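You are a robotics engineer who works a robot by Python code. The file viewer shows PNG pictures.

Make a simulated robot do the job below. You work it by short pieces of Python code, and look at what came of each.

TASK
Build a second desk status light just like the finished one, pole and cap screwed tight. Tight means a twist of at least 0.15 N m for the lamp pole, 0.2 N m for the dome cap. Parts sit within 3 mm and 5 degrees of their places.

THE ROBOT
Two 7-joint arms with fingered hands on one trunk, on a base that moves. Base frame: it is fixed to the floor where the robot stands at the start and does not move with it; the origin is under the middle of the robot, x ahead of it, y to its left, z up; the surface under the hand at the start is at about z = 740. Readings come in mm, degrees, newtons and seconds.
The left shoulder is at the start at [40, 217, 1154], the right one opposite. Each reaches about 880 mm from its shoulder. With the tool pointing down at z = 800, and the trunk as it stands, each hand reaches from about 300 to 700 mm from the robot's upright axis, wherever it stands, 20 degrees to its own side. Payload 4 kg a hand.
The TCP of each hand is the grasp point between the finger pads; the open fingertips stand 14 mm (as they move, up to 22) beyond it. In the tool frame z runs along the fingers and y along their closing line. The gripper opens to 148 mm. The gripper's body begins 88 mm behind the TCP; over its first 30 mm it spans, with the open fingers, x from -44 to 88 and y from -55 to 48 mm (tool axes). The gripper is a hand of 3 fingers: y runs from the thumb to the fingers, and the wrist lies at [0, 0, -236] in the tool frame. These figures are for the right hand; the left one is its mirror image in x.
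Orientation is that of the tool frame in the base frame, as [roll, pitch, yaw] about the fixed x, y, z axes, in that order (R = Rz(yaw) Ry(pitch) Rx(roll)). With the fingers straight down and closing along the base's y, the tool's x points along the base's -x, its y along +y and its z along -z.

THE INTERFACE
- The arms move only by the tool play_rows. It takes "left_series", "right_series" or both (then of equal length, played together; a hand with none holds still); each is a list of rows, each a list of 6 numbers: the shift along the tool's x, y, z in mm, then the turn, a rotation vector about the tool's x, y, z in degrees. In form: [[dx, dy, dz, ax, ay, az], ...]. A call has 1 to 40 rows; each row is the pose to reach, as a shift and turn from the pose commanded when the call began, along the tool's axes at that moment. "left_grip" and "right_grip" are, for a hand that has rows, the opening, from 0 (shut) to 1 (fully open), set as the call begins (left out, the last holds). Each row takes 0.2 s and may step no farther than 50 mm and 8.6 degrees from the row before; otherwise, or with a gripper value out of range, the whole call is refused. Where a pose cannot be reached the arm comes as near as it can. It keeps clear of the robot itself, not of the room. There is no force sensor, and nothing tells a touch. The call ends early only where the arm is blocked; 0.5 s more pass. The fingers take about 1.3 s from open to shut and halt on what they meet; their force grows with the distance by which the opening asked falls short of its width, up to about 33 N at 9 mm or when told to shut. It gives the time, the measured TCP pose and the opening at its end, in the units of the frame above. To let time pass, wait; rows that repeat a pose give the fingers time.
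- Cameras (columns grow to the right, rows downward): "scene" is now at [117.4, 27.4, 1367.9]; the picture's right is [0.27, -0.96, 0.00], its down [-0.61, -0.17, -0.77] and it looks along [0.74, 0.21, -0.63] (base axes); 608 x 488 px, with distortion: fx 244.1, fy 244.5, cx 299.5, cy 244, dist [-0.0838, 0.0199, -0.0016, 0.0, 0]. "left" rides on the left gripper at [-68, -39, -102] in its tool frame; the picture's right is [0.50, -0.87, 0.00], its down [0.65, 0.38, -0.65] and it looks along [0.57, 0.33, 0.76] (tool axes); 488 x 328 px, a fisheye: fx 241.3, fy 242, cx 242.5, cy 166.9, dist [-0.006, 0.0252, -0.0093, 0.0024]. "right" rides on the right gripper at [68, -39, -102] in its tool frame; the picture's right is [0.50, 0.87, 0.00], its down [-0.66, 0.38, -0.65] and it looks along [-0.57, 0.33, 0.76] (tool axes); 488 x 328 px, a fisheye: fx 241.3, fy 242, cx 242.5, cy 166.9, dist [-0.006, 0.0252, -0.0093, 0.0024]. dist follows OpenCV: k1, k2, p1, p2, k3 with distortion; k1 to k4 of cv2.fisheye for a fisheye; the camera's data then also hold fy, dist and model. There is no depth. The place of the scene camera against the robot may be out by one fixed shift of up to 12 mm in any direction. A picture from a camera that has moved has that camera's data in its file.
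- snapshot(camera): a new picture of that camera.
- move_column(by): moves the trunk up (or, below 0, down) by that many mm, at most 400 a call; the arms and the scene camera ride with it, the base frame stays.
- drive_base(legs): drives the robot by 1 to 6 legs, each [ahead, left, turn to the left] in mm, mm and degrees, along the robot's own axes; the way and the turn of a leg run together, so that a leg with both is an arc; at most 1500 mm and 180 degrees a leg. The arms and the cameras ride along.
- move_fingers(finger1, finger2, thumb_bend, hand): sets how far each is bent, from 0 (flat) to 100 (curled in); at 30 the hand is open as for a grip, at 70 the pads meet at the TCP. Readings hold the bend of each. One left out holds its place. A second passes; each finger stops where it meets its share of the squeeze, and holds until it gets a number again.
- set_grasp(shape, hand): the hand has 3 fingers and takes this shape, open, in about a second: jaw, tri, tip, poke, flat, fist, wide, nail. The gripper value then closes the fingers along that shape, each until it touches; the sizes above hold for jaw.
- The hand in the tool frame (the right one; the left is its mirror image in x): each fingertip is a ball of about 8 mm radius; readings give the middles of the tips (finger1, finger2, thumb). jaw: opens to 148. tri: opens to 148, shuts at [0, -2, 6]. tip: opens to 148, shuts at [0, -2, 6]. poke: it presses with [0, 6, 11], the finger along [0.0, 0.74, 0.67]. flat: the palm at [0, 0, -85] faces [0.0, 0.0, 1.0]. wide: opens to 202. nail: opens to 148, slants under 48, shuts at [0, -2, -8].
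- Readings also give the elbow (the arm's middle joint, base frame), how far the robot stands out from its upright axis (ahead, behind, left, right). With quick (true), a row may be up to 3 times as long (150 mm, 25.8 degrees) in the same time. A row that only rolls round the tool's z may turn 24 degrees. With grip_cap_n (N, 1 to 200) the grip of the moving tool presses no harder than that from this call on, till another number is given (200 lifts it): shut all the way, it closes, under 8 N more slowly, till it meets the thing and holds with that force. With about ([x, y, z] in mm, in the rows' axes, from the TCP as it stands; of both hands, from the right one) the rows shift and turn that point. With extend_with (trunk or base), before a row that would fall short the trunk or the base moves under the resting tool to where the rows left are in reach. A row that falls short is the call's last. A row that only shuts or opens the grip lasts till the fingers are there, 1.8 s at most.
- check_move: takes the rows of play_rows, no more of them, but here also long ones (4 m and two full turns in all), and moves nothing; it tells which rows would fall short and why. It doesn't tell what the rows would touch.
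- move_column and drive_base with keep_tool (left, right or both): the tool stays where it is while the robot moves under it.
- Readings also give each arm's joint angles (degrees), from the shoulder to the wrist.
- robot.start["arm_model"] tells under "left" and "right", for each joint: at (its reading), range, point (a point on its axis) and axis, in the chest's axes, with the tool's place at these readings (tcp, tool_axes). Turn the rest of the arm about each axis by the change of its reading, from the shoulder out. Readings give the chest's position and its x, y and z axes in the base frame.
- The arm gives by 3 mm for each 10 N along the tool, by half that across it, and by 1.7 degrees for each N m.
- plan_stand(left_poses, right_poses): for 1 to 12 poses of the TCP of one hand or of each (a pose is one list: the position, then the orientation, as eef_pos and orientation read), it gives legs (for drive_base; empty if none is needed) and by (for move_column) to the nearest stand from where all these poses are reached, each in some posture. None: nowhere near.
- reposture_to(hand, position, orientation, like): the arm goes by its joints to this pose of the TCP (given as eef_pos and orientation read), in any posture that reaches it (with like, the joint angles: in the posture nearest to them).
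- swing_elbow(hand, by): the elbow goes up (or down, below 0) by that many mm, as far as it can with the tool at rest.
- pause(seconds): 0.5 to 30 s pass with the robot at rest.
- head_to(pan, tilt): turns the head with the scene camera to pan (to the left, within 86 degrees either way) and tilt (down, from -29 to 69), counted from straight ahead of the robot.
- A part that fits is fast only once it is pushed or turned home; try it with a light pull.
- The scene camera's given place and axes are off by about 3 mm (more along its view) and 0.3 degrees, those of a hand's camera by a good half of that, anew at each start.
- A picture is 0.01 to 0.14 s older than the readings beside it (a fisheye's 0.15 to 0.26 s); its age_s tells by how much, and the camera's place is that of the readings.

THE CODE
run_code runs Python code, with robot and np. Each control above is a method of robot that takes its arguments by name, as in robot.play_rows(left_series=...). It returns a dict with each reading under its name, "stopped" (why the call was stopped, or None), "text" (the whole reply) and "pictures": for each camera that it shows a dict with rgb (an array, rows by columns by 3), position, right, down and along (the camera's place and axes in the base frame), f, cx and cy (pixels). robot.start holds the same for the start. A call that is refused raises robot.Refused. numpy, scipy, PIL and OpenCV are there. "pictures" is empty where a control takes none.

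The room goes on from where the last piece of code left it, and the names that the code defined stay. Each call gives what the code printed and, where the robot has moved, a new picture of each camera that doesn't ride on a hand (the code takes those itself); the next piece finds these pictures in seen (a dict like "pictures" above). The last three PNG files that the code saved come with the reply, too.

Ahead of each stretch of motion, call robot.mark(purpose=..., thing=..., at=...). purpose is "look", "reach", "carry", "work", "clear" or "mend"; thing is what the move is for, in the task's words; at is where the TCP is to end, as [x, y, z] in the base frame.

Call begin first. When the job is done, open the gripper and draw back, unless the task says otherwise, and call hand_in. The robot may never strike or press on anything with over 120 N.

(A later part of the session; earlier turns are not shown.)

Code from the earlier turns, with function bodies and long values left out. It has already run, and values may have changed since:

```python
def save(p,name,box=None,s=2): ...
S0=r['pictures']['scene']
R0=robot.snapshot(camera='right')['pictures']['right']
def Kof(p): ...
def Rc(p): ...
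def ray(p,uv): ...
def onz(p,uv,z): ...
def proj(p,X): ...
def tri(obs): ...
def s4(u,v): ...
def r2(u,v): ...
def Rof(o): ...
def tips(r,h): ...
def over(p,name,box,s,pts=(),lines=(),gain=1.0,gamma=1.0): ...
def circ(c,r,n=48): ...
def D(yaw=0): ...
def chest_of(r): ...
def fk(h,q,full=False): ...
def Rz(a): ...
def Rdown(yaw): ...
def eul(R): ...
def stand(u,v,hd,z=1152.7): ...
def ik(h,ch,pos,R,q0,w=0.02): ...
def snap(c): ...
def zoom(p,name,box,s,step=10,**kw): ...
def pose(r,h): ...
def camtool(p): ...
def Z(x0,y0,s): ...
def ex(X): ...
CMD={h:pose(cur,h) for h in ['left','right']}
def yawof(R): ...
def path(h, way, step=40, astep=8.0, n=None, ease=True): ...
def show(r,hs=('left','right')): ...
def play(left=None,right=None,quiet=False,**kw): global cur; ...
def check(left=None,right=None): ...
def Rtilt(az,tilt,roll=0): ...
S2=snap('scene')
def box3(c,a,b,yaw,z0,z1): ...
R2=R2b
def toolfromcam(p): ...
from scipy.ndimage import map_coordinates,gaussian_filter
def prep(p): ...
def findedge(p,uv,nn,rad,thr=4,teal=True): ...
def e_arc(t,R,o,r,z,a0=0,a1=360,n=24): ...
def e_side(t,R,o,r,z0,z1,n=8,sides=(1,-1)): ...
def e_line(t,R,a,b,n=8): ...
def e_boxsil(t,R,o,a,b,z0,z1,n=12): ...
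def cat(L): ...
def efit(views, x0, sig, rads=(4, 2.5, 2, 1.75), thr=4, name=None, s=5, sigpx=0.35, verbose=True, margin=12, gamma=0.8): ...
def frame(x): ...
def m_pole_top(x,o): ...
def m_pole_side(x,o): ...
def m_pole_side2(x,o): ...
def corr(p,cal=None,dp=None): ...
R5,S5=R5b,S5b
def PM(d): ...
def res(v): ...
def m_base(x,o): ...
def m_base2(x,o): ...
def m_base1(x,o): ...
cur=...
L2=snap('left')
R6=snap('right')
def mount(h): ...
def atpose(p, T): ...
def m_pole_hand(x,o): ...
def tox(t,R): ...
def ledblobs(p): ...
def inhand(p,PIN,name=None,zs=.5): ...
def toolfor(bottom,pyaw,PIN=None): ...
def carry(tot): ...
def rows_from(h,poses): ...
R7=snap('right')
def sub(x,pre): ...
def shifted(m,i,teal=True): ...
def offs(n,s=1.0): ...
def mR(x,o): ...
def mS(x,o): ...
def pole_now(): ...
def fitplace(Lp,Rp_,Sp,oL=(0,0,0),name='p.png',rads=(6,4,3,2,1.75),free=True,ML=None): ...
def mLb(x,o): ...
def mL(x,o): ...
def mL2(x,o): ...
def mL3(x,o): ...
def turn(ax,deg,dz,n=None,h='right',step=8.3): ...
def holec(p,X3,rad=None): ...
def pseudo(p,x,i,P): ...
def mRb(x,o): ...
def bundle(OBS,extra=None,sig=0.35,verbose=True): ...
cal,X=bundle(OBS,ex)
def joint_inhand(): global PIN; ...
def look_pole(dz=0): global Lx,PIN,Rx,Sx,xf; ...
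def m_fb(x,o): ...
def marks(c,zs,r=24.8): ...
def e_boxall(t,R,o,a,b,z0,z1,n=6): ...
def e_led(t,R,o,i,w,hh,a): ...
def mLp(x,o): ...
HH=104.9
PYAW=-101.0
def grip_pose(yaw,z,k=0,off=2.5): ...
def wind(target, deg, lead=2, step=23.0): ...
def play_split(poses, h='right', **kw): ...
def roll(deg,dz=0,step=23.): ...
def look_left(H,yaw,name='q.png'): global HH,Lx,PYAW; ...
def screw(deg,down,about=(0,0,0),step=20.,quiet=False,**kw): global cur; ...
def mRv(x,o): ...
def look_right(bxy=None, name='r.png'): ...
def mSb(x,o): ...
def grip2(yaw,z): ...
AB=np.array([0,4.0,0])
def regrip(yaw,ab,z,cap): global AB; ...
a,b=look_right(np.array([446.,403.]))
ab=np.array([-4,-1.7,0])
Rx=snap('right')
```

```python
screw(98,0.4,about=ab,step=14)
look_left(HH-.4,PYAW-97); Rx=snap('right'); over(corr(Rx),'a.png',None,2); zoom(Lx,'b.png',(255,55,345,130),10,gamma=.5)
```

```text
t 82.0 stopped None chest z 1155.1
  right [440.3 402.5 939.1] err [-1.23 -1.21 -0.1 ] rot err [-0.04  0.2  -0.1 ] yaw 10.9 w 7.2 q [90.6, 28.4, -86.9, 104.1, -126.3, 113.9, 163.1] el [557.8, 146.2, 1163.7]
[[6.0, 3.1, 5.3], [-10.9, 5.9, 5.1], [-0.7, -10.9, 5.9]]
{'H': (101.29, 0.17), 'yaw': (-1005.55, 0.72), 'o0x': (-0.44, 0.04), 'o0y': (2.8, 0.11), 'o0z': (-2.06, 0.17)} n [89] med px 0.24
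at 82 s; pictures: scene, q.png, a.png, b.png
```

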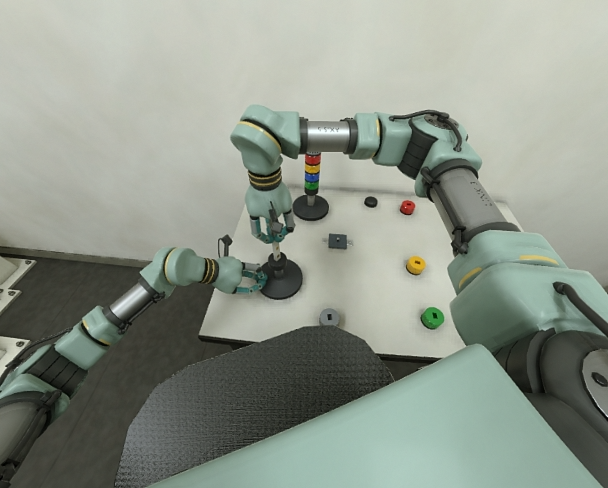

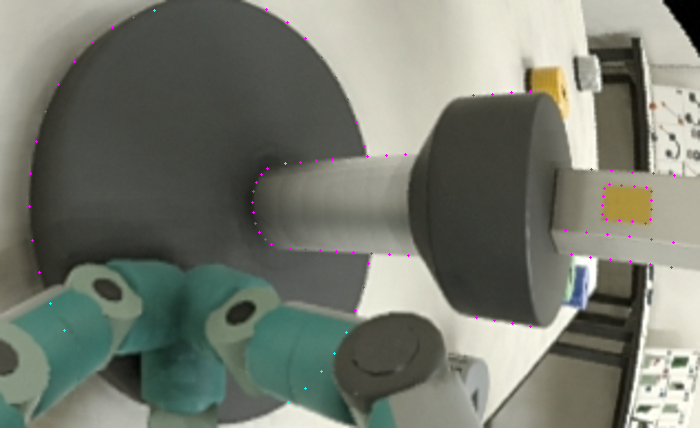

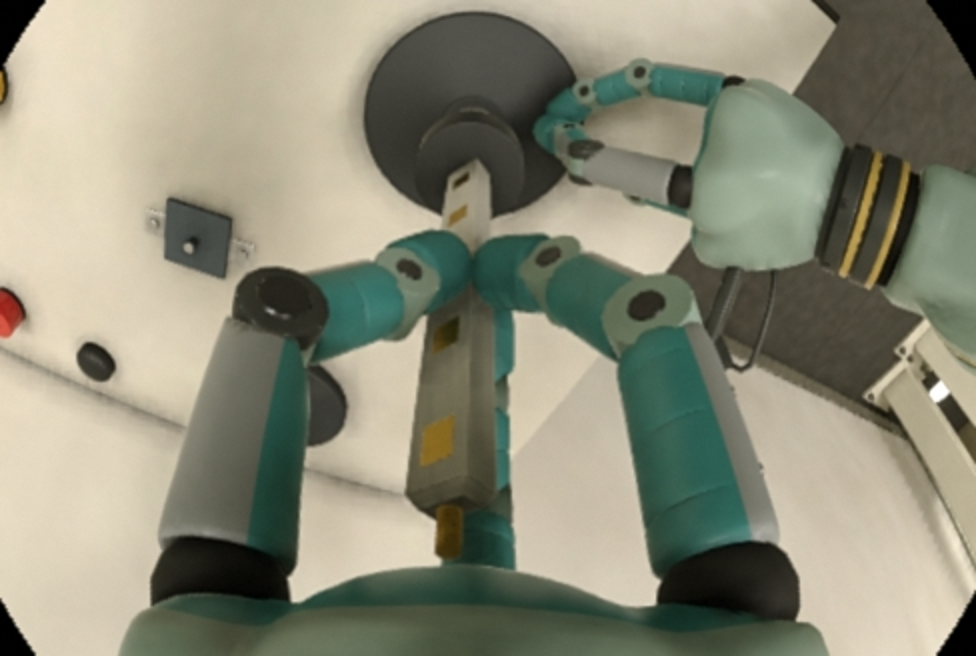

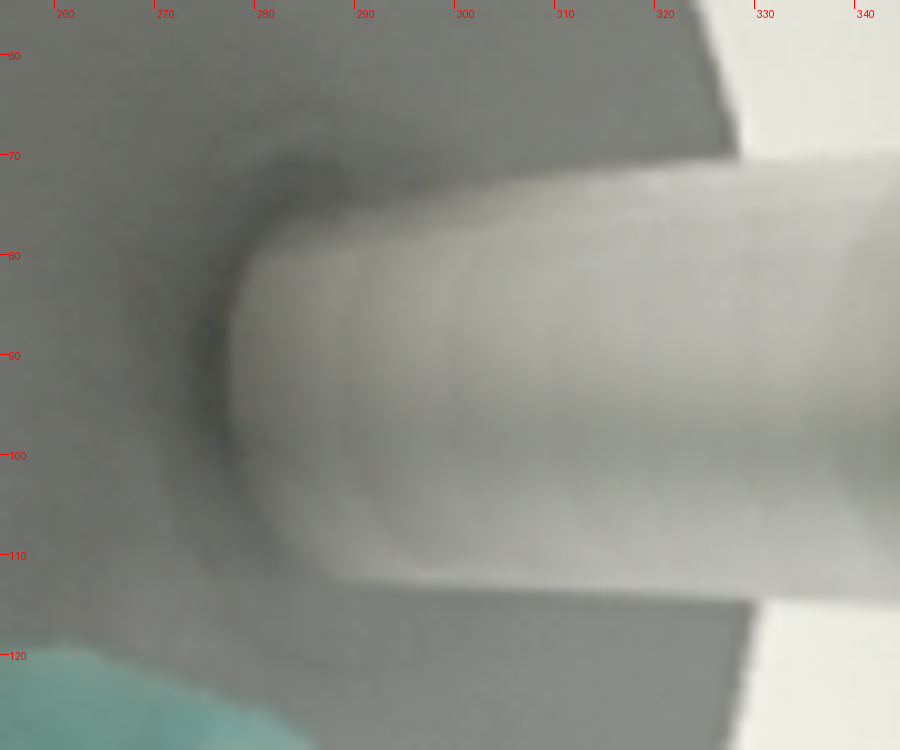

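```python
AX=np.array([445.4,402.3]); PYAW=-1002.
regrip(318,(3.5,-2,0),939.3,20)
Rx=snap('right'); a,b=look_right(np.array([446.,403.]))
ab=(np.r_[a[:2],0]+AB)/2
if np.linalg.norm(ab-AB)<1.5:
    screw(140,0.5,about=ab,step=14)
    look_left(HH-.5,PYAW-138); Rx=snap('right'); over(corr(Rx),'a.png',None,2)
```

```text
t 88.3 stopped None chest z 1156.1
  right [449.4 400.4 939.9] err [ 0.06 -1.04  0.6 ] rot err [ 0.08 -0.21  0.  ] yaw -42.0 w 42.7 q [109.7, 26.1, -114.6, 103.6, -100.5, 84.6, -135.3] el [542.5, 146.7, 1259.9]
t 90.6 stopped None chest z 1155.7
  right [450.8 399.3 939.1] err [ 1.46 -2.14 -0.2 ] rot err [ 0.01 -0.28  0.  ] yaw -42.0 w 8.5 q [109.7, 26.1, -114.6, 103.7, -100.7, 84.5, -135.2] el [542.5, 146.7, 1259.9]
[[8.8, 6.5, 5.0], [-6.7, 4.0, 5.0], [0.3, -10.7, 5.4]]
{'yaw': (-1005.03, 0.71), 'o0x': (1.54, 0.17), 'o0y': (1.2, 0.08), 'o0z': (-2.83, 0.18)} n [80] med px 0.17
axis in tool [ 5.03 -2.37  4.98] base by this picture [444.46 401.8 ] axis in commanded frame [444.01 403.04 934.32]
t 93.3 stopped None chest z 1153.6
  right [440.7 399.3 937.4] err [ 0.33 -1.34 -1.4 ] rot err [-0.2   0.11  0.  ] yaw 178.0 w 8.5 q [104.1, 27.5, -105.8, 104.8, -108.1, 93.5, 4.3] el [549.9, 144.8, 1226.9]
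[[10.0, 6.0, 4.5], [-4.9, 3.6, 4.9], [0.3, -10.7, 5.4]]
{'H': (100.83, 0.19), 'yaw': (-1135.18, 0.61), 'o0x': (-0.51, 0.05), 'o0y': (2.8, 0.11), 'o0z': (-1.95, 0.19)} n [88] med px 0.26
at 93 s; pictures: scene, r.png, q.png, a.png
```

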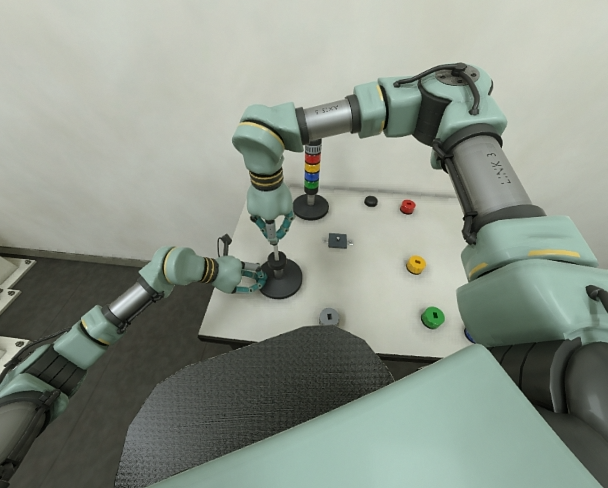

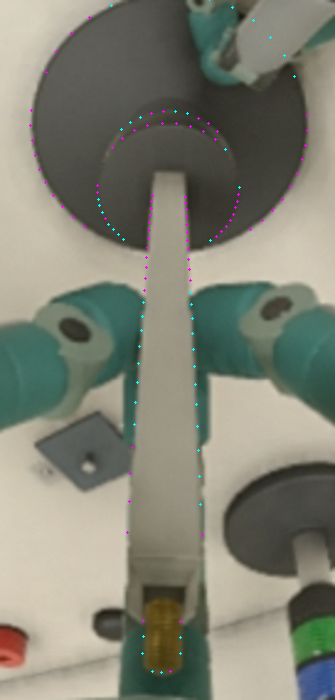

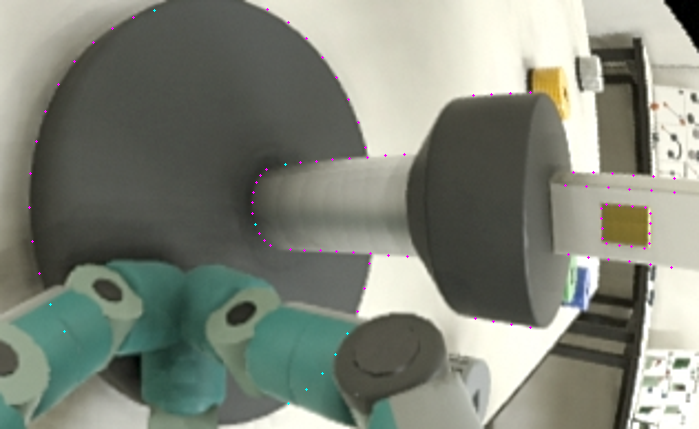

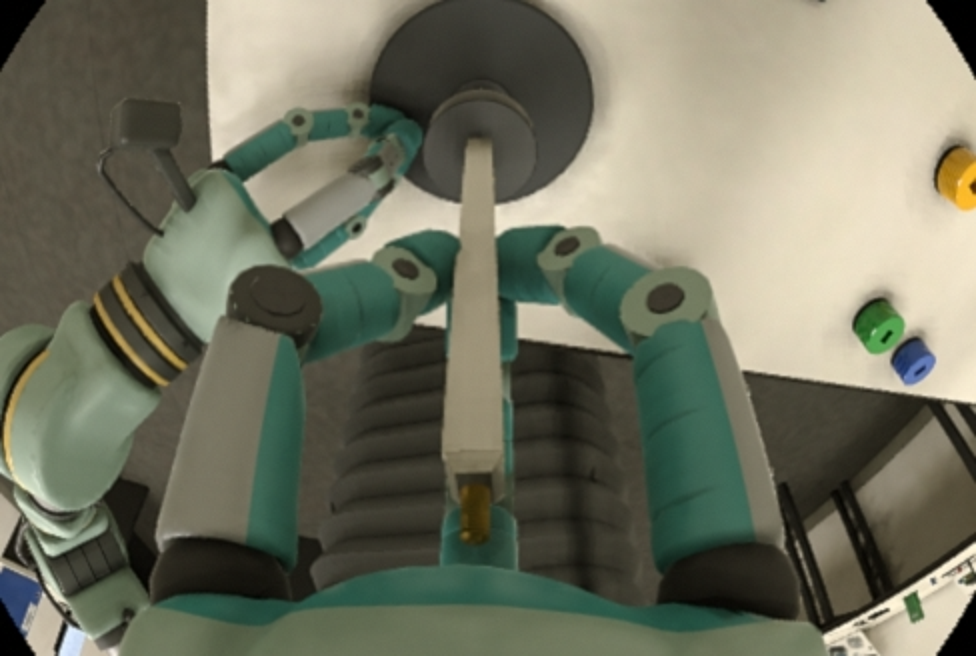

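```python
screw(60,0.2,about=ab,step=10)
look_left(HH-.2,PYAW-58); Rx=snap('right'); over(corr(Rx),'a.png',None,2)
```

```text
t 95.2 stopped None chest z 1152.9
  right [440.2 405.1 937.7] err [-0.57 -0.31 -0.9 ] rot err [-0.19  0.35 -0.1 ] yaw 117.9 w 8.5 q [100.0, 27.6, -100.1, 103.4, -112.9, 99.4, 61.9] el [554.2, 150.6, 1206.8]
[[10.0, 6.0, 4.5], [-4.9, 3.6, 4.9], [0.3, -10.7, 5.4]]
{'H': (100.46, 0.19), 'yaw': (-1199.78, 0.63), 'o0x': (-0.36, 0.05), 'o0y': (2.68, 0.12), 'o0z': (-2.09, 0.19)} n [86] med px 0.26
at 95 s; pictures: scene, q.png, a.png
```

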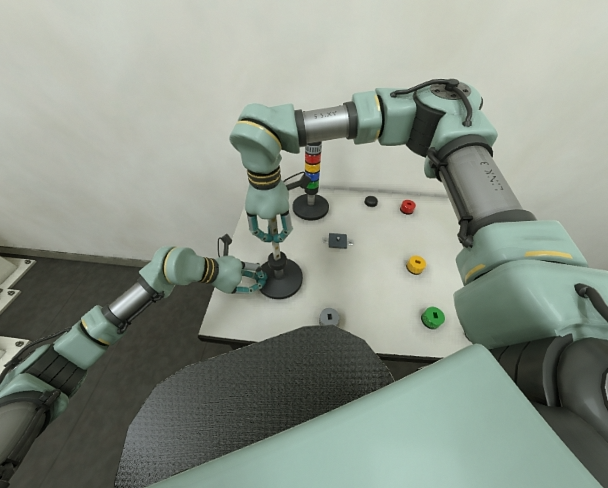

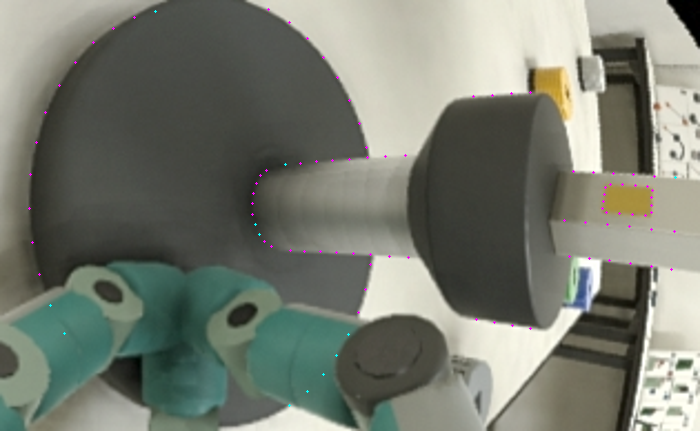

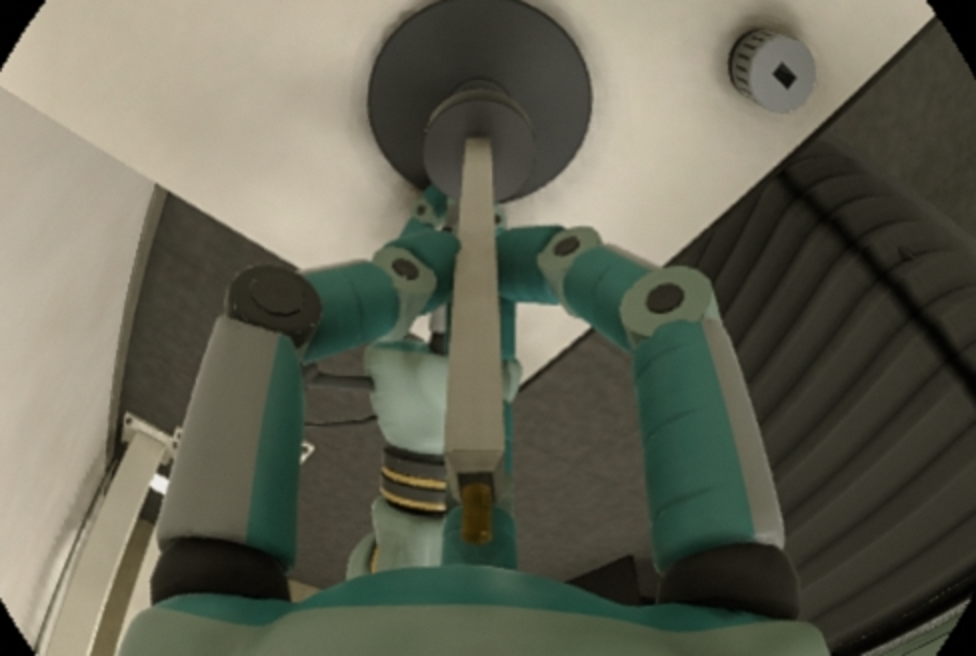

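```python
screw(40,0.1,about=ab,step=8)
look_left(HH-.1,PYAW-32); Rx=snap('right'); over(corr(Rx),'a.png',None,2)
```

```text
t 97.0 stopped None chest z 1153.0
  right [443.6 409.4 937.8] err [ 0.15  2.1  -0.7 ] rot err [0.45 0.21 0.2 ] yaw 78.2 w 8.7 q [96.9, 27.9, -95.7, 102.9, -117.3, 103.6, 99.7] el [555.4, 146.8, 1194.3]
[[14.2, 3.2, 6.2], [-1.9, 5.7, 3.3], [0.0, -10.8, 3.5]]
{'H': (100.47, 0.18), 'yaw': (-1211.03, 0.55), 'o0x': (-0.36, 0.05), 'o0y': (2.71, 0.12), 'o0z': (-2.07, 0.18)} n [88] med px 0.25
at 97 s; pictures: scene, q.png, a.png
```

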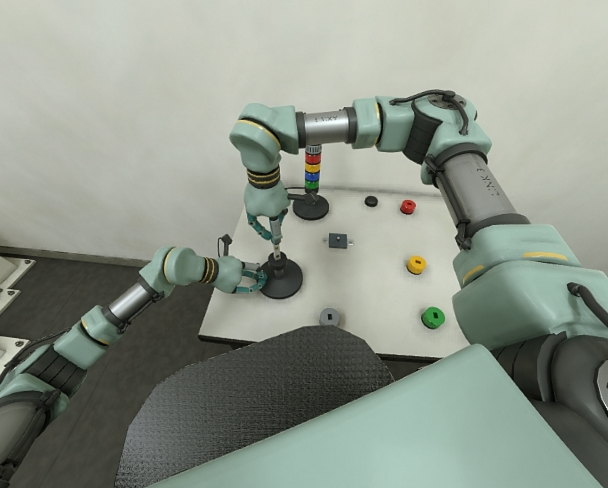

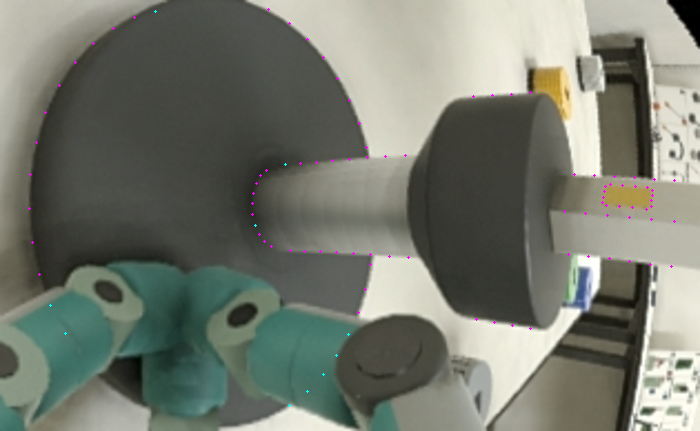

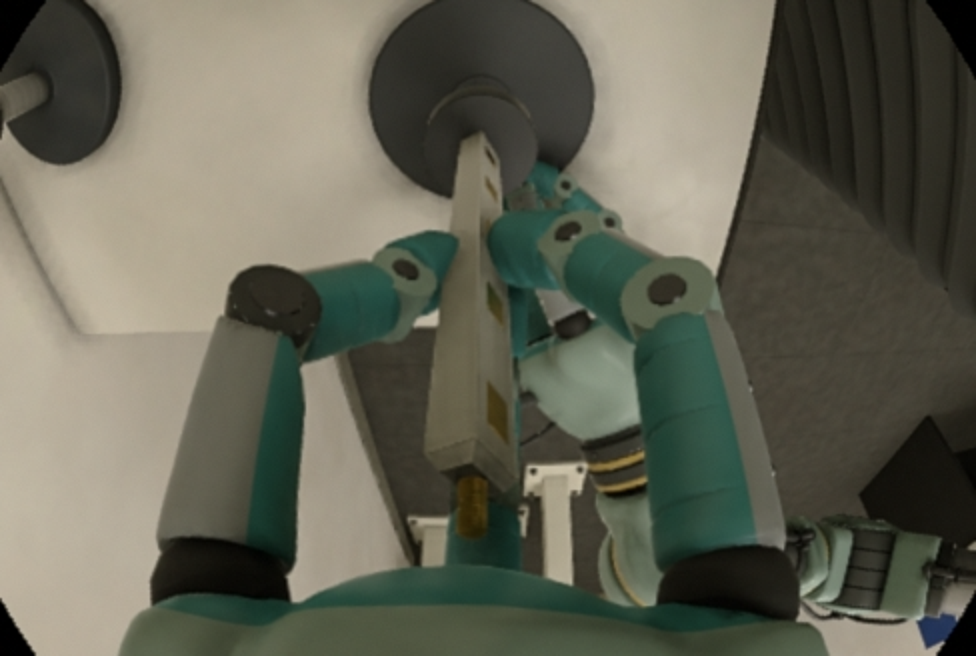

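```python
play(right=[CMD['right']]*2,right_grip=0.0,grip_cap_n=32)
screw(12,0.0,about=ab,step=4)
look_left(HH,PYAW-2); Rx=snap('right'); over(corr(Rx),'a.png',None,2)
```

```text
t 98.0 stopped None chest z 1153.0
  right [443.7 409.4 937.4] err [ 0.25  2.1  -1.1 ] rot err [0.33 0.13 0.2 ] yaw 78.2 w 8.9 q [96.9, 27.9, -95.7, 102.9, -117.3, 103.6, 99.6] el [553.6, 150.8, 1189.3]
t 99.4 stopped None chest z 1153.0
  right [444.9 409.  937.3] err [ 0.46  1.54 -1.2 ] rot err [0.04 0.09 0.3 ] yaw 66.3 w 8.9 q [96.0, 27.9, -94.5, 102.6, -118.7, 105.3, 110.5] el [556.0, 151.5, 1185.4]
[[12.4, 3.8, 5.2], [-2.1, 5.3, 3.9], [0.2, -9.7, 3.3]]
{'H': (100.57, 0.2), 'yaw': (-1222.56, 0.68), 'o0x': (-0.41, 0.06), 'o0y': (2.84, 0.13), 'o0z': (-1.94, 0.19)} n [82] med px 0.28
at 99 s; pictures: scene, q.png, a.png
```

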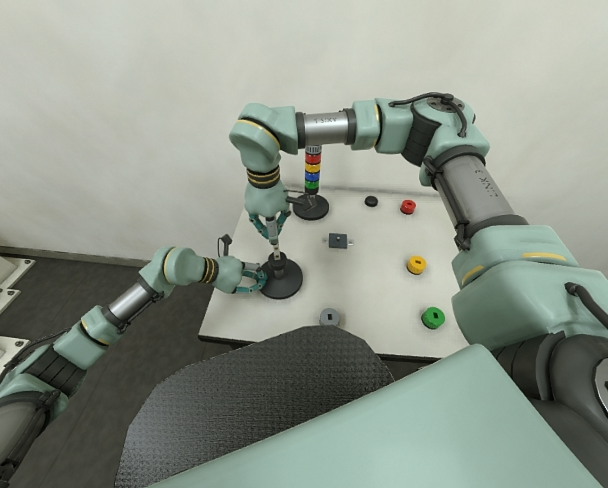

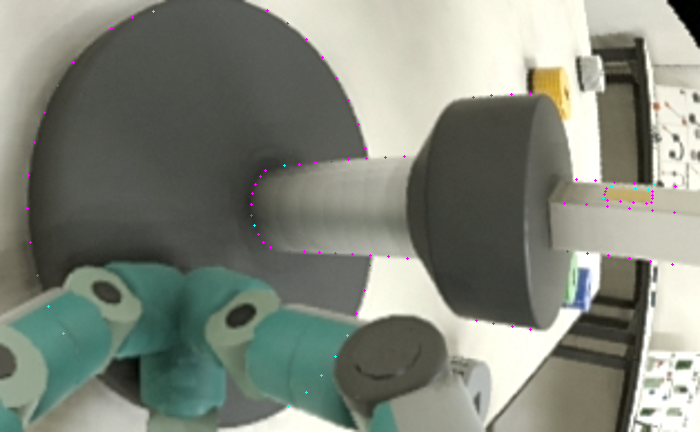

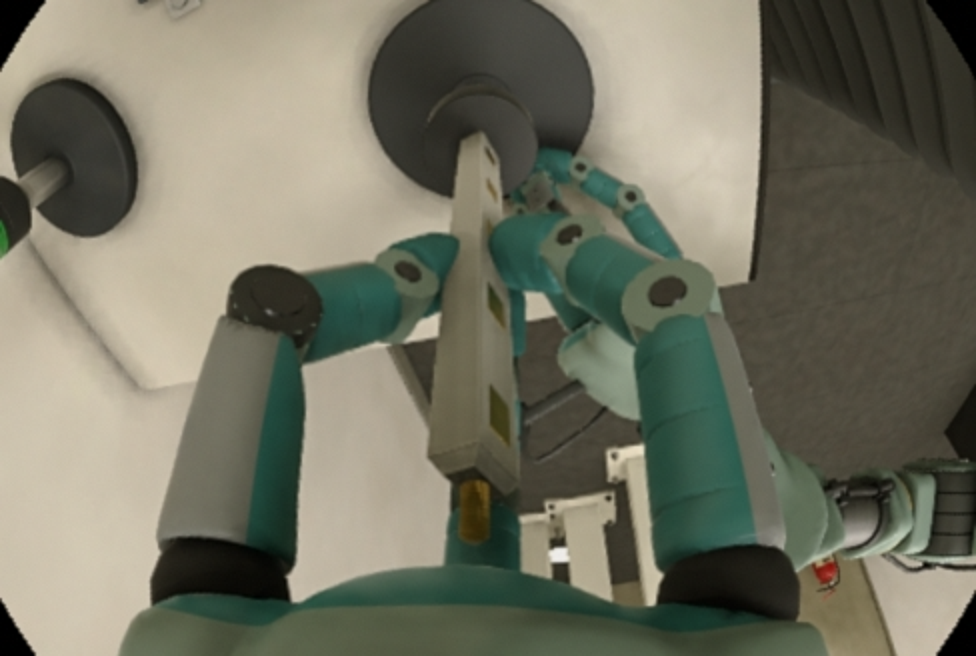

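```python
screw(10,0.0,about=ab,step=4)
look_left(HH,PYAW-4); Rx=snap('right'); over(corr(Rx),'a.png',None,2)
print(eul(toolfromcam(Rx)[1]),eul(CMD['right'][1]),cur['right_orientation'])
```

```text
t 100.5 stopped None chest z 1153.3
  right [447.2 409.8 938.1] err [ 1.92  2.37 -0.4 ] rot err [ 0.25 -0.17  0.3 ] yaw 56.3 w 8.9 q [95.3, 28.2, -93.4, 102.8, -120.0, 106.5, 120.0] el [557.1, 146.2, 1184.0]
[[14.9, 2.0, 5.6], [2.7, 5.4, 2.3], [0.2, -9.7, 3.3]]
{'H': (100.42, 0.16), 'yaw': (-1226.31, 0.51), 'o0x': (-1.26, 0.05), 'o0y': (4.78, 0.11), 'o0z': (-2.27, 0.15)} n [84] med px 0.23
[np.float64(179.99174663310427), np.float64(0.2528745269167564), np.float64(-123.61399295107014)] [np.float64(-180.0), np.float64(0.0), np.float64(-124.00000000000003)] [-180.0, 0.3, -123.7]
at 101 s; pictures: scene, q.png, a.png
```

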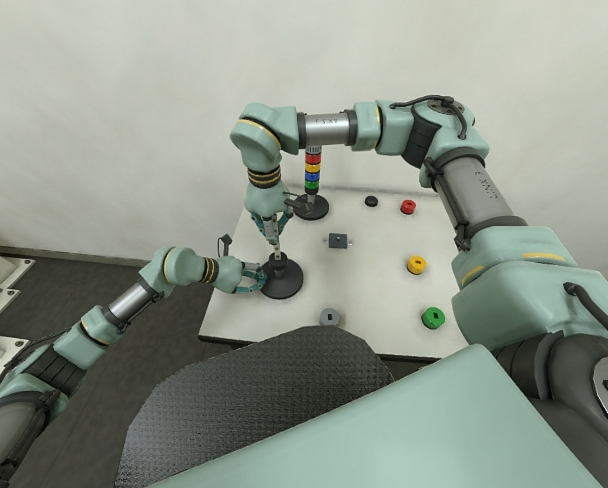

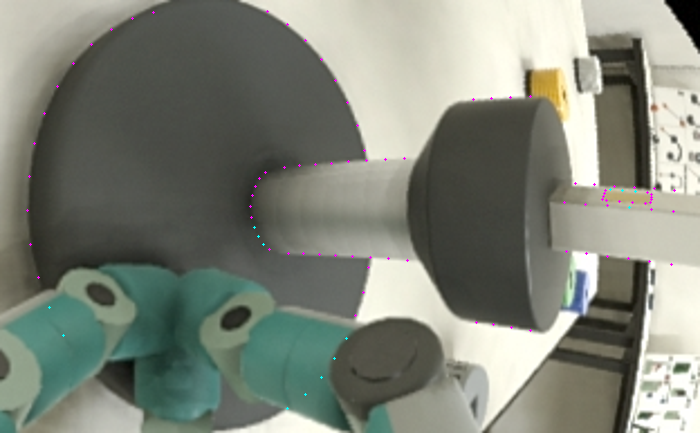

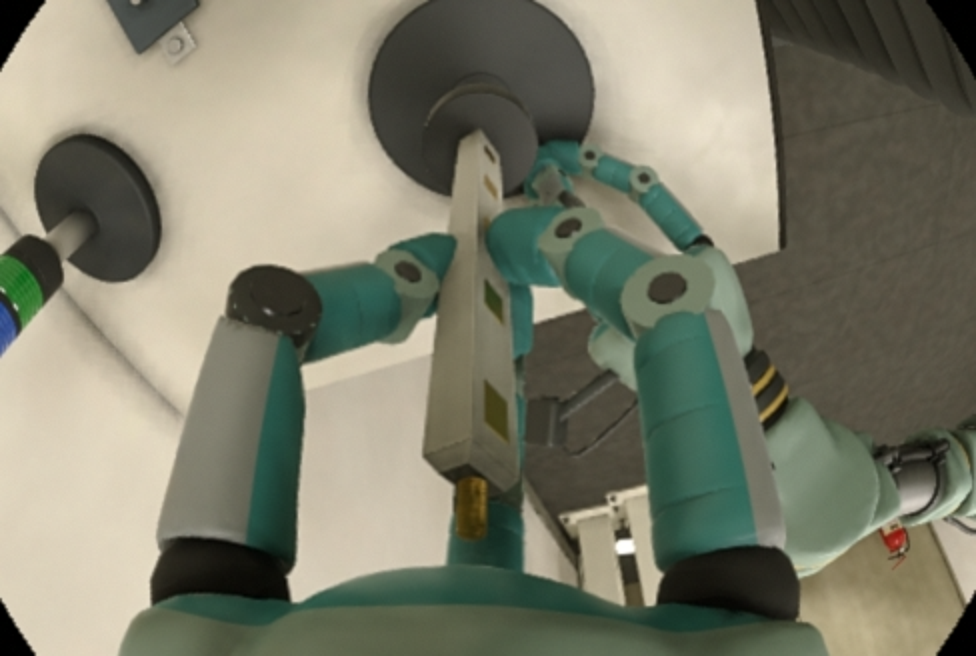

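```python
def e_rect(t,R,a,b,z,n=5,ins=1.5):
    return cat([e_line(t,R,[s*a/2,-b/2+ins,z],[s*a/2,b/2-ins,z],n) for s in (1,-1)]+[e_line(t,R,[-a/2+ins,s*b/2,z],[a/2-ins,s*b/2,z],n) for s in (1,-1)])
def m_tier(x,o):
    t,R=frame(x); r=x['r']   # origin at the top's middle
    return cat([e_arc(t,R,o,r-.3,0,100,260,16),e_side(t,R,o,r,-26,-5,4),e_arc(t,R,o,r,-32,-70,70,12),e_rect(t,R,x['ha'],x['hb'],0)])
def holeyaw(p,c):
    # heading of the slot's short axis from the dark blob, laid on the top's plane
    cc=corr(p); g=np.arange(-13,13.01,.25); gx,gy=np.meshgrid(g,g); uv=proj(cc,np.c_[gx.ravel()+c[0],gy.ravel()+c[1],np.full(gx.size,c[2])])
    a=map_coordinates(p['rgb'].astype(float).max(2),[uv[:,1],uv[:,0]],order=1); m=np.hypot(gx,gy).ravel()<13
    hi=np.percentile(a[m],75);lo=np.percentile(a[m],3); w=np.clip(((hi-a)/(hi-lo)-.3)/.3,0,1)*m
    P=np.c_[gx.ravel(),gy.ravel()]; mu=w@P/w.sum(); C=(P-mu).T@((P-mu)*w[:,None])/w.sum(); ev,V=np.linalg.eigh(C)
    return round(float(np.degrees(np.arctan2(V[1,0],V[0,0]))%180),1),np.sqrt(12*ev).round(1),mu.round(1)
TV_={'green':[R0,R5,R7,S2,S0],'blue':[R0,S2,S0],'yellow':[R0,R7,S2,S0],'red':[R0,S2],'grey':[R2,R6,R7,S0,L2]}
TI={}
for n,ps in TV_.items():
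    print(n,[holeyaw(p,X[n]) for p in ps])
    y=holeyaw(ps[0],X[n])[0]
    TI[n]=efit([(p,m_tier) for p in ps],dict(x=X[n][0],y=X[n][1],z=771,yaw=y,r=24.8,ha=11.5,hb=16),dict(x=2,y=2,z=1,yaw=10,r=1,ha=1.5,hb=1.5),rads=(2.5,2,1.75),name='q.png' if n=='green' else None,s=4)
```

```text
green [(108.4, array([10.2, 15.2]), array([-0.2, -0.4])), (112.5, array([ 9.8, 14.6]), array([0.4, 0. ])), (107.7, array([10.3, 14.6]), array([0.4, 0.5])), (105.7, array([10.6, 15.1]), array([0.1, 0.1])), (122.1, array([11.2, 16.5]), array([-0.1,  1.1]))]
{'x': (502.75, 0.08), 'y': (-23.65, 0.08), 'z': (770.17, 0.12), 'yaw': (107.7, 1.39), 'r': (24.59, 0.07), 'ha': (10.32, 0.24), 'hb': (15.33, 0.25)} n [56, 56, 56, 56, 41] med px 0.17
blue [(72.4, array([ 9.8, 15.2]), array([-0.3, -0.2])), (73.7, array([10.5, 15.4]), array([0.1, 0. ])), (60.8, array([ 9.9, 14.8]), array([-0.5, -0. ]))]
{'x': (509.56, 0.25), 'y': (-137.02, 0.16), 'z': (769.77, 0.51), 'yaw': (76.11, 1.7), 'r': (24.66, 0.09), 'ha': (10.21, 0.28), 'hb': (15.25, 0.32)} n [56, 55, 56] med px 0.14
yellow [(4.9, array([10.2, 14.7]), array([ 0.3, -0.5])), (8.5, array([ 9.7, 14.4]), array([0.3, 0. ])), (12.2, array([10.2, 15.5]), array([0.1, 0.8])), (177.0, array([11.2, 15.1]), array([-0.6, -0.2]))]
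{'x': (657.24, 0.19), 'y': (45.4, 0.1), 'z': (770.08, 0.2), 'yaw': (2.97, 2.27), 'r': (24.31, 0.1), 'ha': (10.37, 0.42), 'hb': (15.36, 0.34)} n [56, 56, 56, 56] med px 0.15
red [(33.4, array([13.6, 13.8]), array([ 3.5, -0.6])), (36.7, array([11.8, 13.8]), array([2. , 0.3]))]
{'x': (916.41, 0.87), 'y': (113.89, 0.26), 'z': (770.1, 0.58), 'yaw': (34.4, 4.47), 'r': (23.81, 0.2), 'ha': (12.75, 0.94), 'hb': (15.32, 0.72)} n [56, 56] med px 0.17
grey [(118.5, array([ 9.7, 14.4]), array([ 0.1, -0.3])), (118.3, array([10. , 14.6]), array([ 0.2, -0.4])), (98.2, array([10.9, 18. ]), array([-1.2,  0.3])), (125.0, array([10.4, 15.1]), array([-0.5,  0.2])), (117.7, array([10.4, 15.1]), array([ 0.3, -0.4]))]
{'x': (385.51, 0.09), 'y': (223.76, 0.09), 'z': (770.71, 0.11), 'yaw': (119.31, 1.33), 'r': (24.69, 0.08), 'ha': (10.28, 0.23), 'hb': (15.31, 0.23)} n [49, 56, 40, 55, 56] med px 0.15
at 101 s; pictures: none, as the robot has not moved
```

```python
OFF=np.array([1.2,-.3,-.5])   # commanded minus seen
G=np.array([TI['green']['x'],TI['green']['y']])
t,R=CMD['right']; ax=np.array([447.,404.5])
pr=[(t,R)]+path('right',[([*ax,965],Rdown(56)),([*ax,1030],Rdown(54)),([465,280,1030],Rdown(45)),([*(G+[0,30]),900],Rdown(24)),([*(G+OFF[:2]),835],Rdown(20))],step=42)
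print(len(pr)); check(right=pr)
ch=chest_of(cur); q=cur['right_joint angles']
for t_,R_ in pr: q,e,el=ik('right',ch,t_,R_,q)
print(q,e,el); print(np.array([p[0] for p in pr]).round().T)
```

```text
18
every row is in reach
right fingertips at the last pose, as now bent (base frame): [[490.0, -28.0, 831.0], [500.0, -21.0, 834.0], [508.0, -35.0, 832.0]]
[  93.96  104.31 -113.37  137.84 -133.21   92.91  123.35] 0.0006838855813101894 [ 433.64 -285.98 1137.44]
[[ 445.  447.  447.  447.  450.  457.  464.  469.  475.  481.  487.  492.  497.  500.  503.  503.  504.  504.]
 [ 407.  405.  404.  404.  381.  335.  287.  250.  211.  173.  134.   98.   64.   34.   10.   -9.  -19.  -24.]
 [ 938.  957. 1003. 1030. 1030. 1030. 1030. 1028. 1021. 1008.  992.  973.  951.  928.  904.  875.  849.  835.]]
at 101 s; pictures: scene
```

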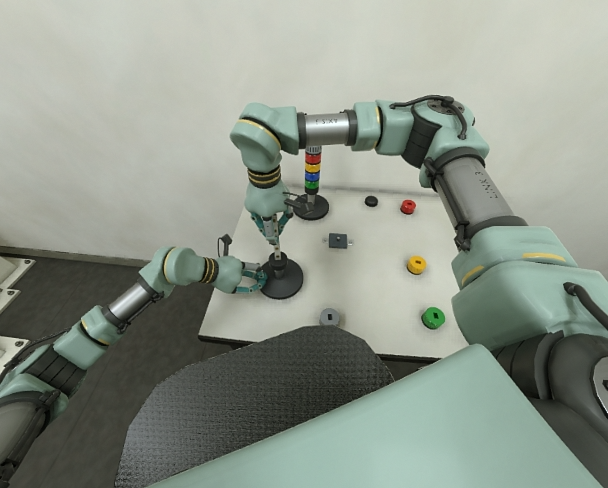

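```python
robot.mark(purpose='clear',thing='lamp pole',at=[447,404.5,1030])
play(right=[pr[0]]+pr[:4],right_grip=0.52,quiet=True)
Rx=snap('right'); Rtop=Rx; Ttop=CMD['right']
robot.mark(purpose='reach',thing='green tier',at=[504,-24,767])
play(right=pr[4:]+[pr[-1]])
Rg=snap('right');Sx=snap('scene')
over(corr(Rtop),'b.png',None,2)
TD=dict(r=24.7,ha=10.6,hb=15.6)
def tier_seen(p,n,name='q.png',free=False):
    x0=dict(x=TI[n]['x'],y=TI[n]['y'],z=771,yaw=TI[n]['yaw'],**TD); sg=dict(x=4,y=4,z=1,yaw=8)
    if free: sg.update(r=.5,ha=1,hb=1,z=2)
    x=efit([(p,m_tier)],x0,sg,rads=(7,5,3,2,1.75),name=name,s=4)
    t,R=toolfromcam(p); a=R.T@(np.array([x['x'],x['y'],x['z']])-t); tc,Rc_=CMD['right']
    print('in tool',a,'commanded frame',tc+Rc_@a); return x,tc+Rc_@a
x,gc=tier_seen(Rg,'green',free=True); over(corr(Rg),'a.png',None,2)
```

```text
t 106.7 stopped None chest z 1154.2
  right [506.1 -22.7 834.6] err [ 2.15  1.25 -0.4 ] rot err [ 0.27  0.42 -0.  ] yaw 20.0 w 77.3 q [93.6, 104.2, -112.7, 137.4, -132.4, 92.7, 123.0] el [432.3, -285.3, 1139.8]
{'x': (502.1, 0.43), 'y': (-21.59, 0.53), 'z': (771.11, 1.52), 'yaw': (108.3, 1.05), 'r': (24.67, 0.24), 'ha': (10.66, 0.21), 'hb': (15.78, 0.24)} n [56] med px 0.15
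in tool [ 1.97  1.35 64.96] commanded frame [501.64 -23.35 770.04]
at 107 s; pictures: scene, b.png, q.png, a.png
```

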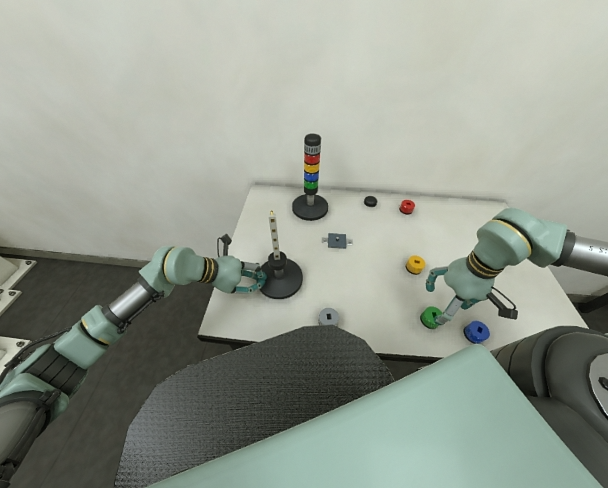

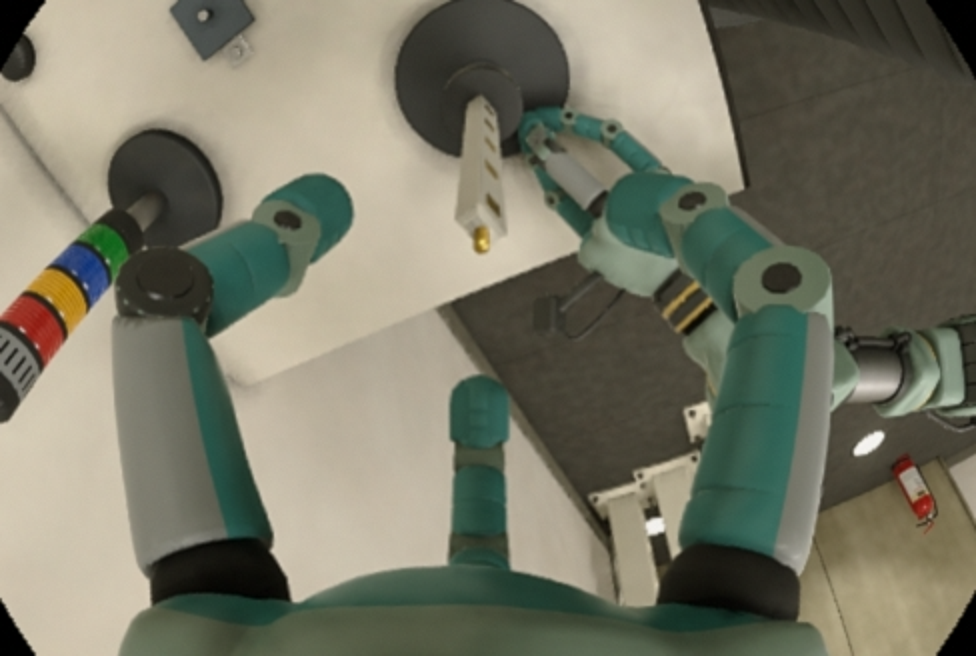

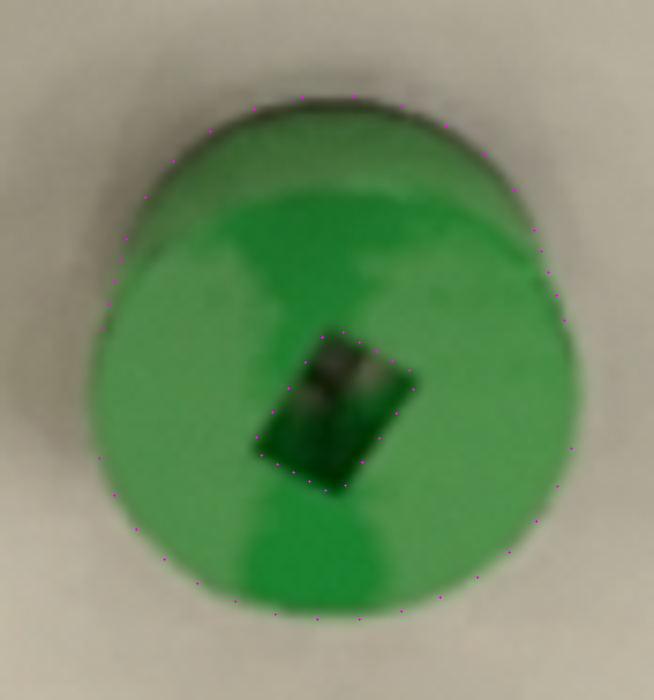

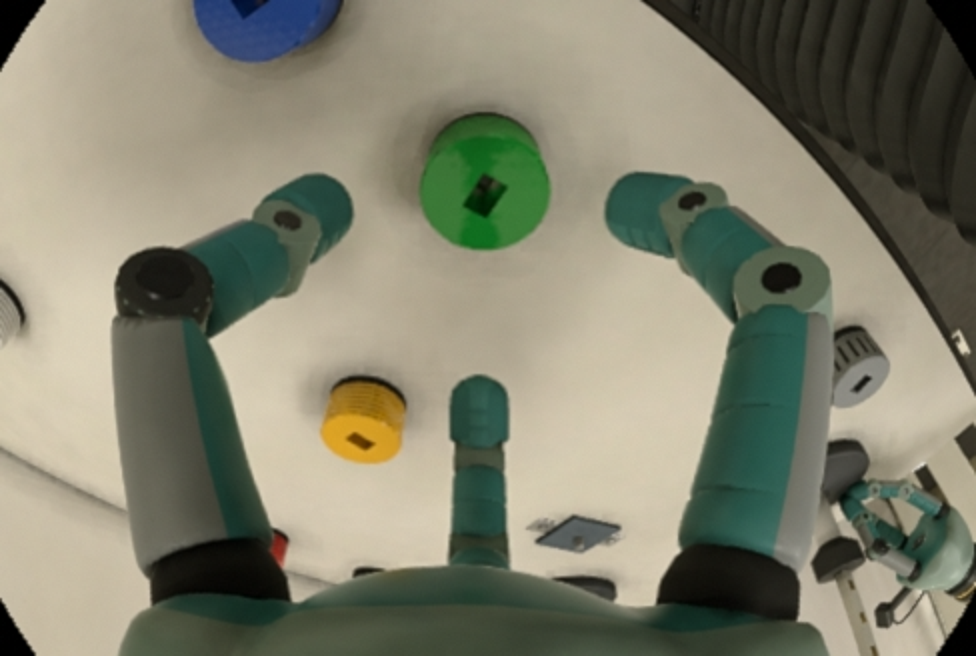

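```python
TD=dict(r=24.7,ha=10.66,hb=15.78)
play(right=path('right',[([gc[0],gc[1],800],Rdown(20)),([gc[0],gc[1],766.5],Rdown(20))],step=25),right_grip=0.46,quiet=True)
play(right=[CMD['right']],right_grip=0.0,grip_cap_n=15); print(cur['right_fingertips'])
Rx=snap('right'); over(corr(Rx),'a.png',None,2)
# the mast as seen from the hand on the way up
Rx_=Rx; Rx=Rtop; sv=CMD['right']; CMD['right']=Ttop; a,b=look_right(np.array([446.,403.])); CMD['right']=sv; Rx=Rx_
```

```text
t 109.5 stopped None chest z 1153.1
  right [501.9 -24.8 767.2] err [ 0.26 -1.45  0.7 ] rot err [ 0.27  0.42 -0.  ] yaw 20.0 w 45.4 q [87.9, 98.8, -124.1, 132.8, -137.1, 75.3, 134.7] el [458.5, -267.1, 1137.6]
[[26.2, 15.0, 6.2], [-26.0, 15.7, 6.2], [0.1, -31.0, 5.2]]
{'yaw': (-1229.15, 1.42), 'o0x': (1.08, 0.07), 'o0y': (2.75, 0.21), 'o0z': (-5.85, 0.48)} n [99] med px 0.26
axis in tool [ 4.6  -1.62  5.  ] base by this picture [444.92 400.25] axis in commanded frame [ 445.61  399.6  1025.  ]
at 110 s; pictures: scene, a.png, r.png
```

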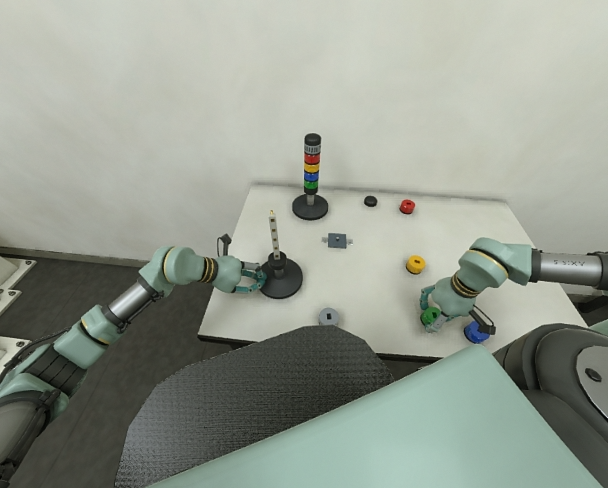

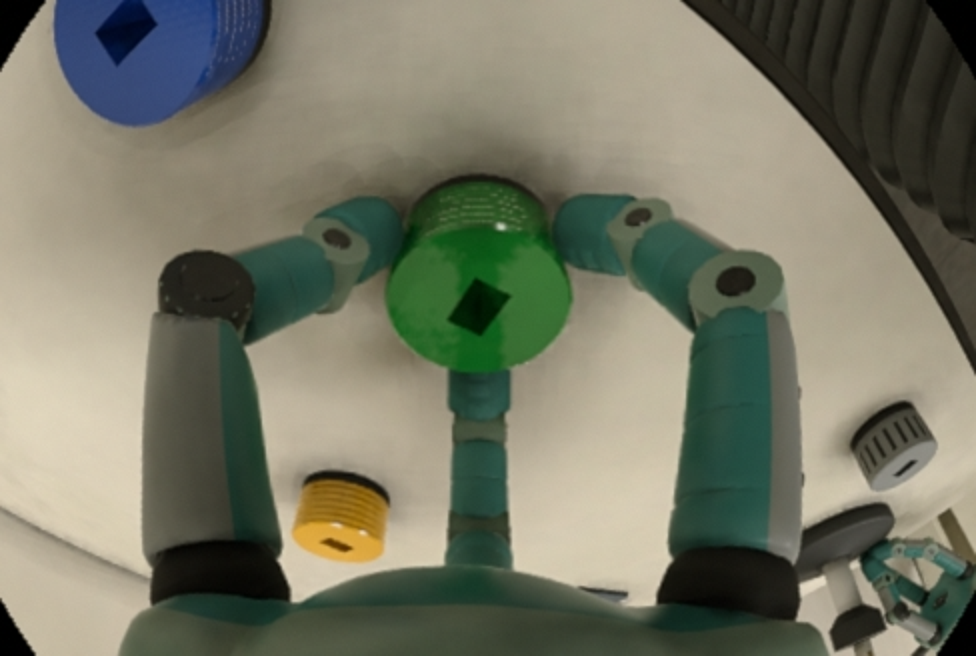

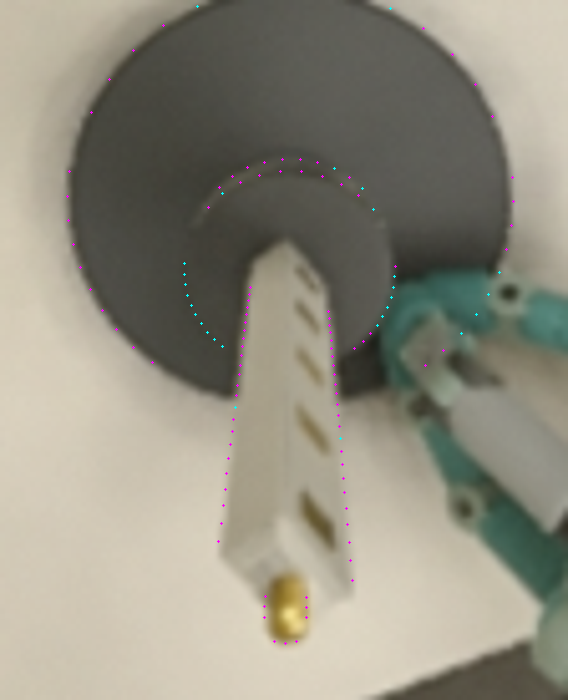

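```python
AX=np.array([445.6,400.3]); MY=32.5
def carry_tier(yaw1,zh=1048,mid=None):
    t,R=CMD['right']; y0=yawof(R); dy=yaw1-y0; d=AX-t[:2]; L=np.linalg.norm(d); u=d/L
    way=[(t+[0,0,45],R),(np.r_[t[:2]+u*(L-140)*.45,t[2]+(zh-t[2])*.62],Rdown(y0+dy*.35)),(np.r_[AX-u*110,zh+4],Rdown(y0+dy*.75)),(np.r_[AX,zh],Rdown(yaw1))]
    return path('right',way,step=42)
pr=carry_tier(124.2); print(np.array([p[0] for p in pr]).round().T); check(right=pr)
robot.mark(purpose='carry',thing='green tier',at=[*map(float,AX),930])
play(right=pr+[pr[-1]])
Rx=snap('right');Sx=snap('scene'); over(corr(Rx),'a.png',None,2); zoom(Sx,'b.png',(230,130,320,300),6)
```

```text
[[ 502.  502.  500.  496.  492.  488.  484.  480.  475.  471.  466.  462.  458.  454.  450.  447.  446.]
 [ -23.  -22.   -9.   17.   49.   83.  113.  144.  176.  210.  244.  277.  308.  339.  369.  390.  400.]
 [ 787.  822.  851.  877.  902.  925.  948.  972.  998. 1022. 1040. 1051. 1052. 1052. 1051. 1049. 1048.]]
every row is in reach
right fingertips at the last pose, as now bent (base frame): [[448.0, 369.0, 1043.0], [419.0, 412.0, 1043.0], [471.0, 416.0, 1044.0]]
t 114.1 stopped None chest z 1152.9
  right [ 445.6  399.2 1048.8] err [ 0.  -1.1  0.8] rot err [-0.06  0.08  0.  ] yaw 124.2 w 45.8 q [110.2, 27.9, -94.4, 99.1, -108.6, 112.6, 45.5] el [544.7, 136.8, 1268.3]
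at 114 s; pictures: scene, a.png, b.png
```

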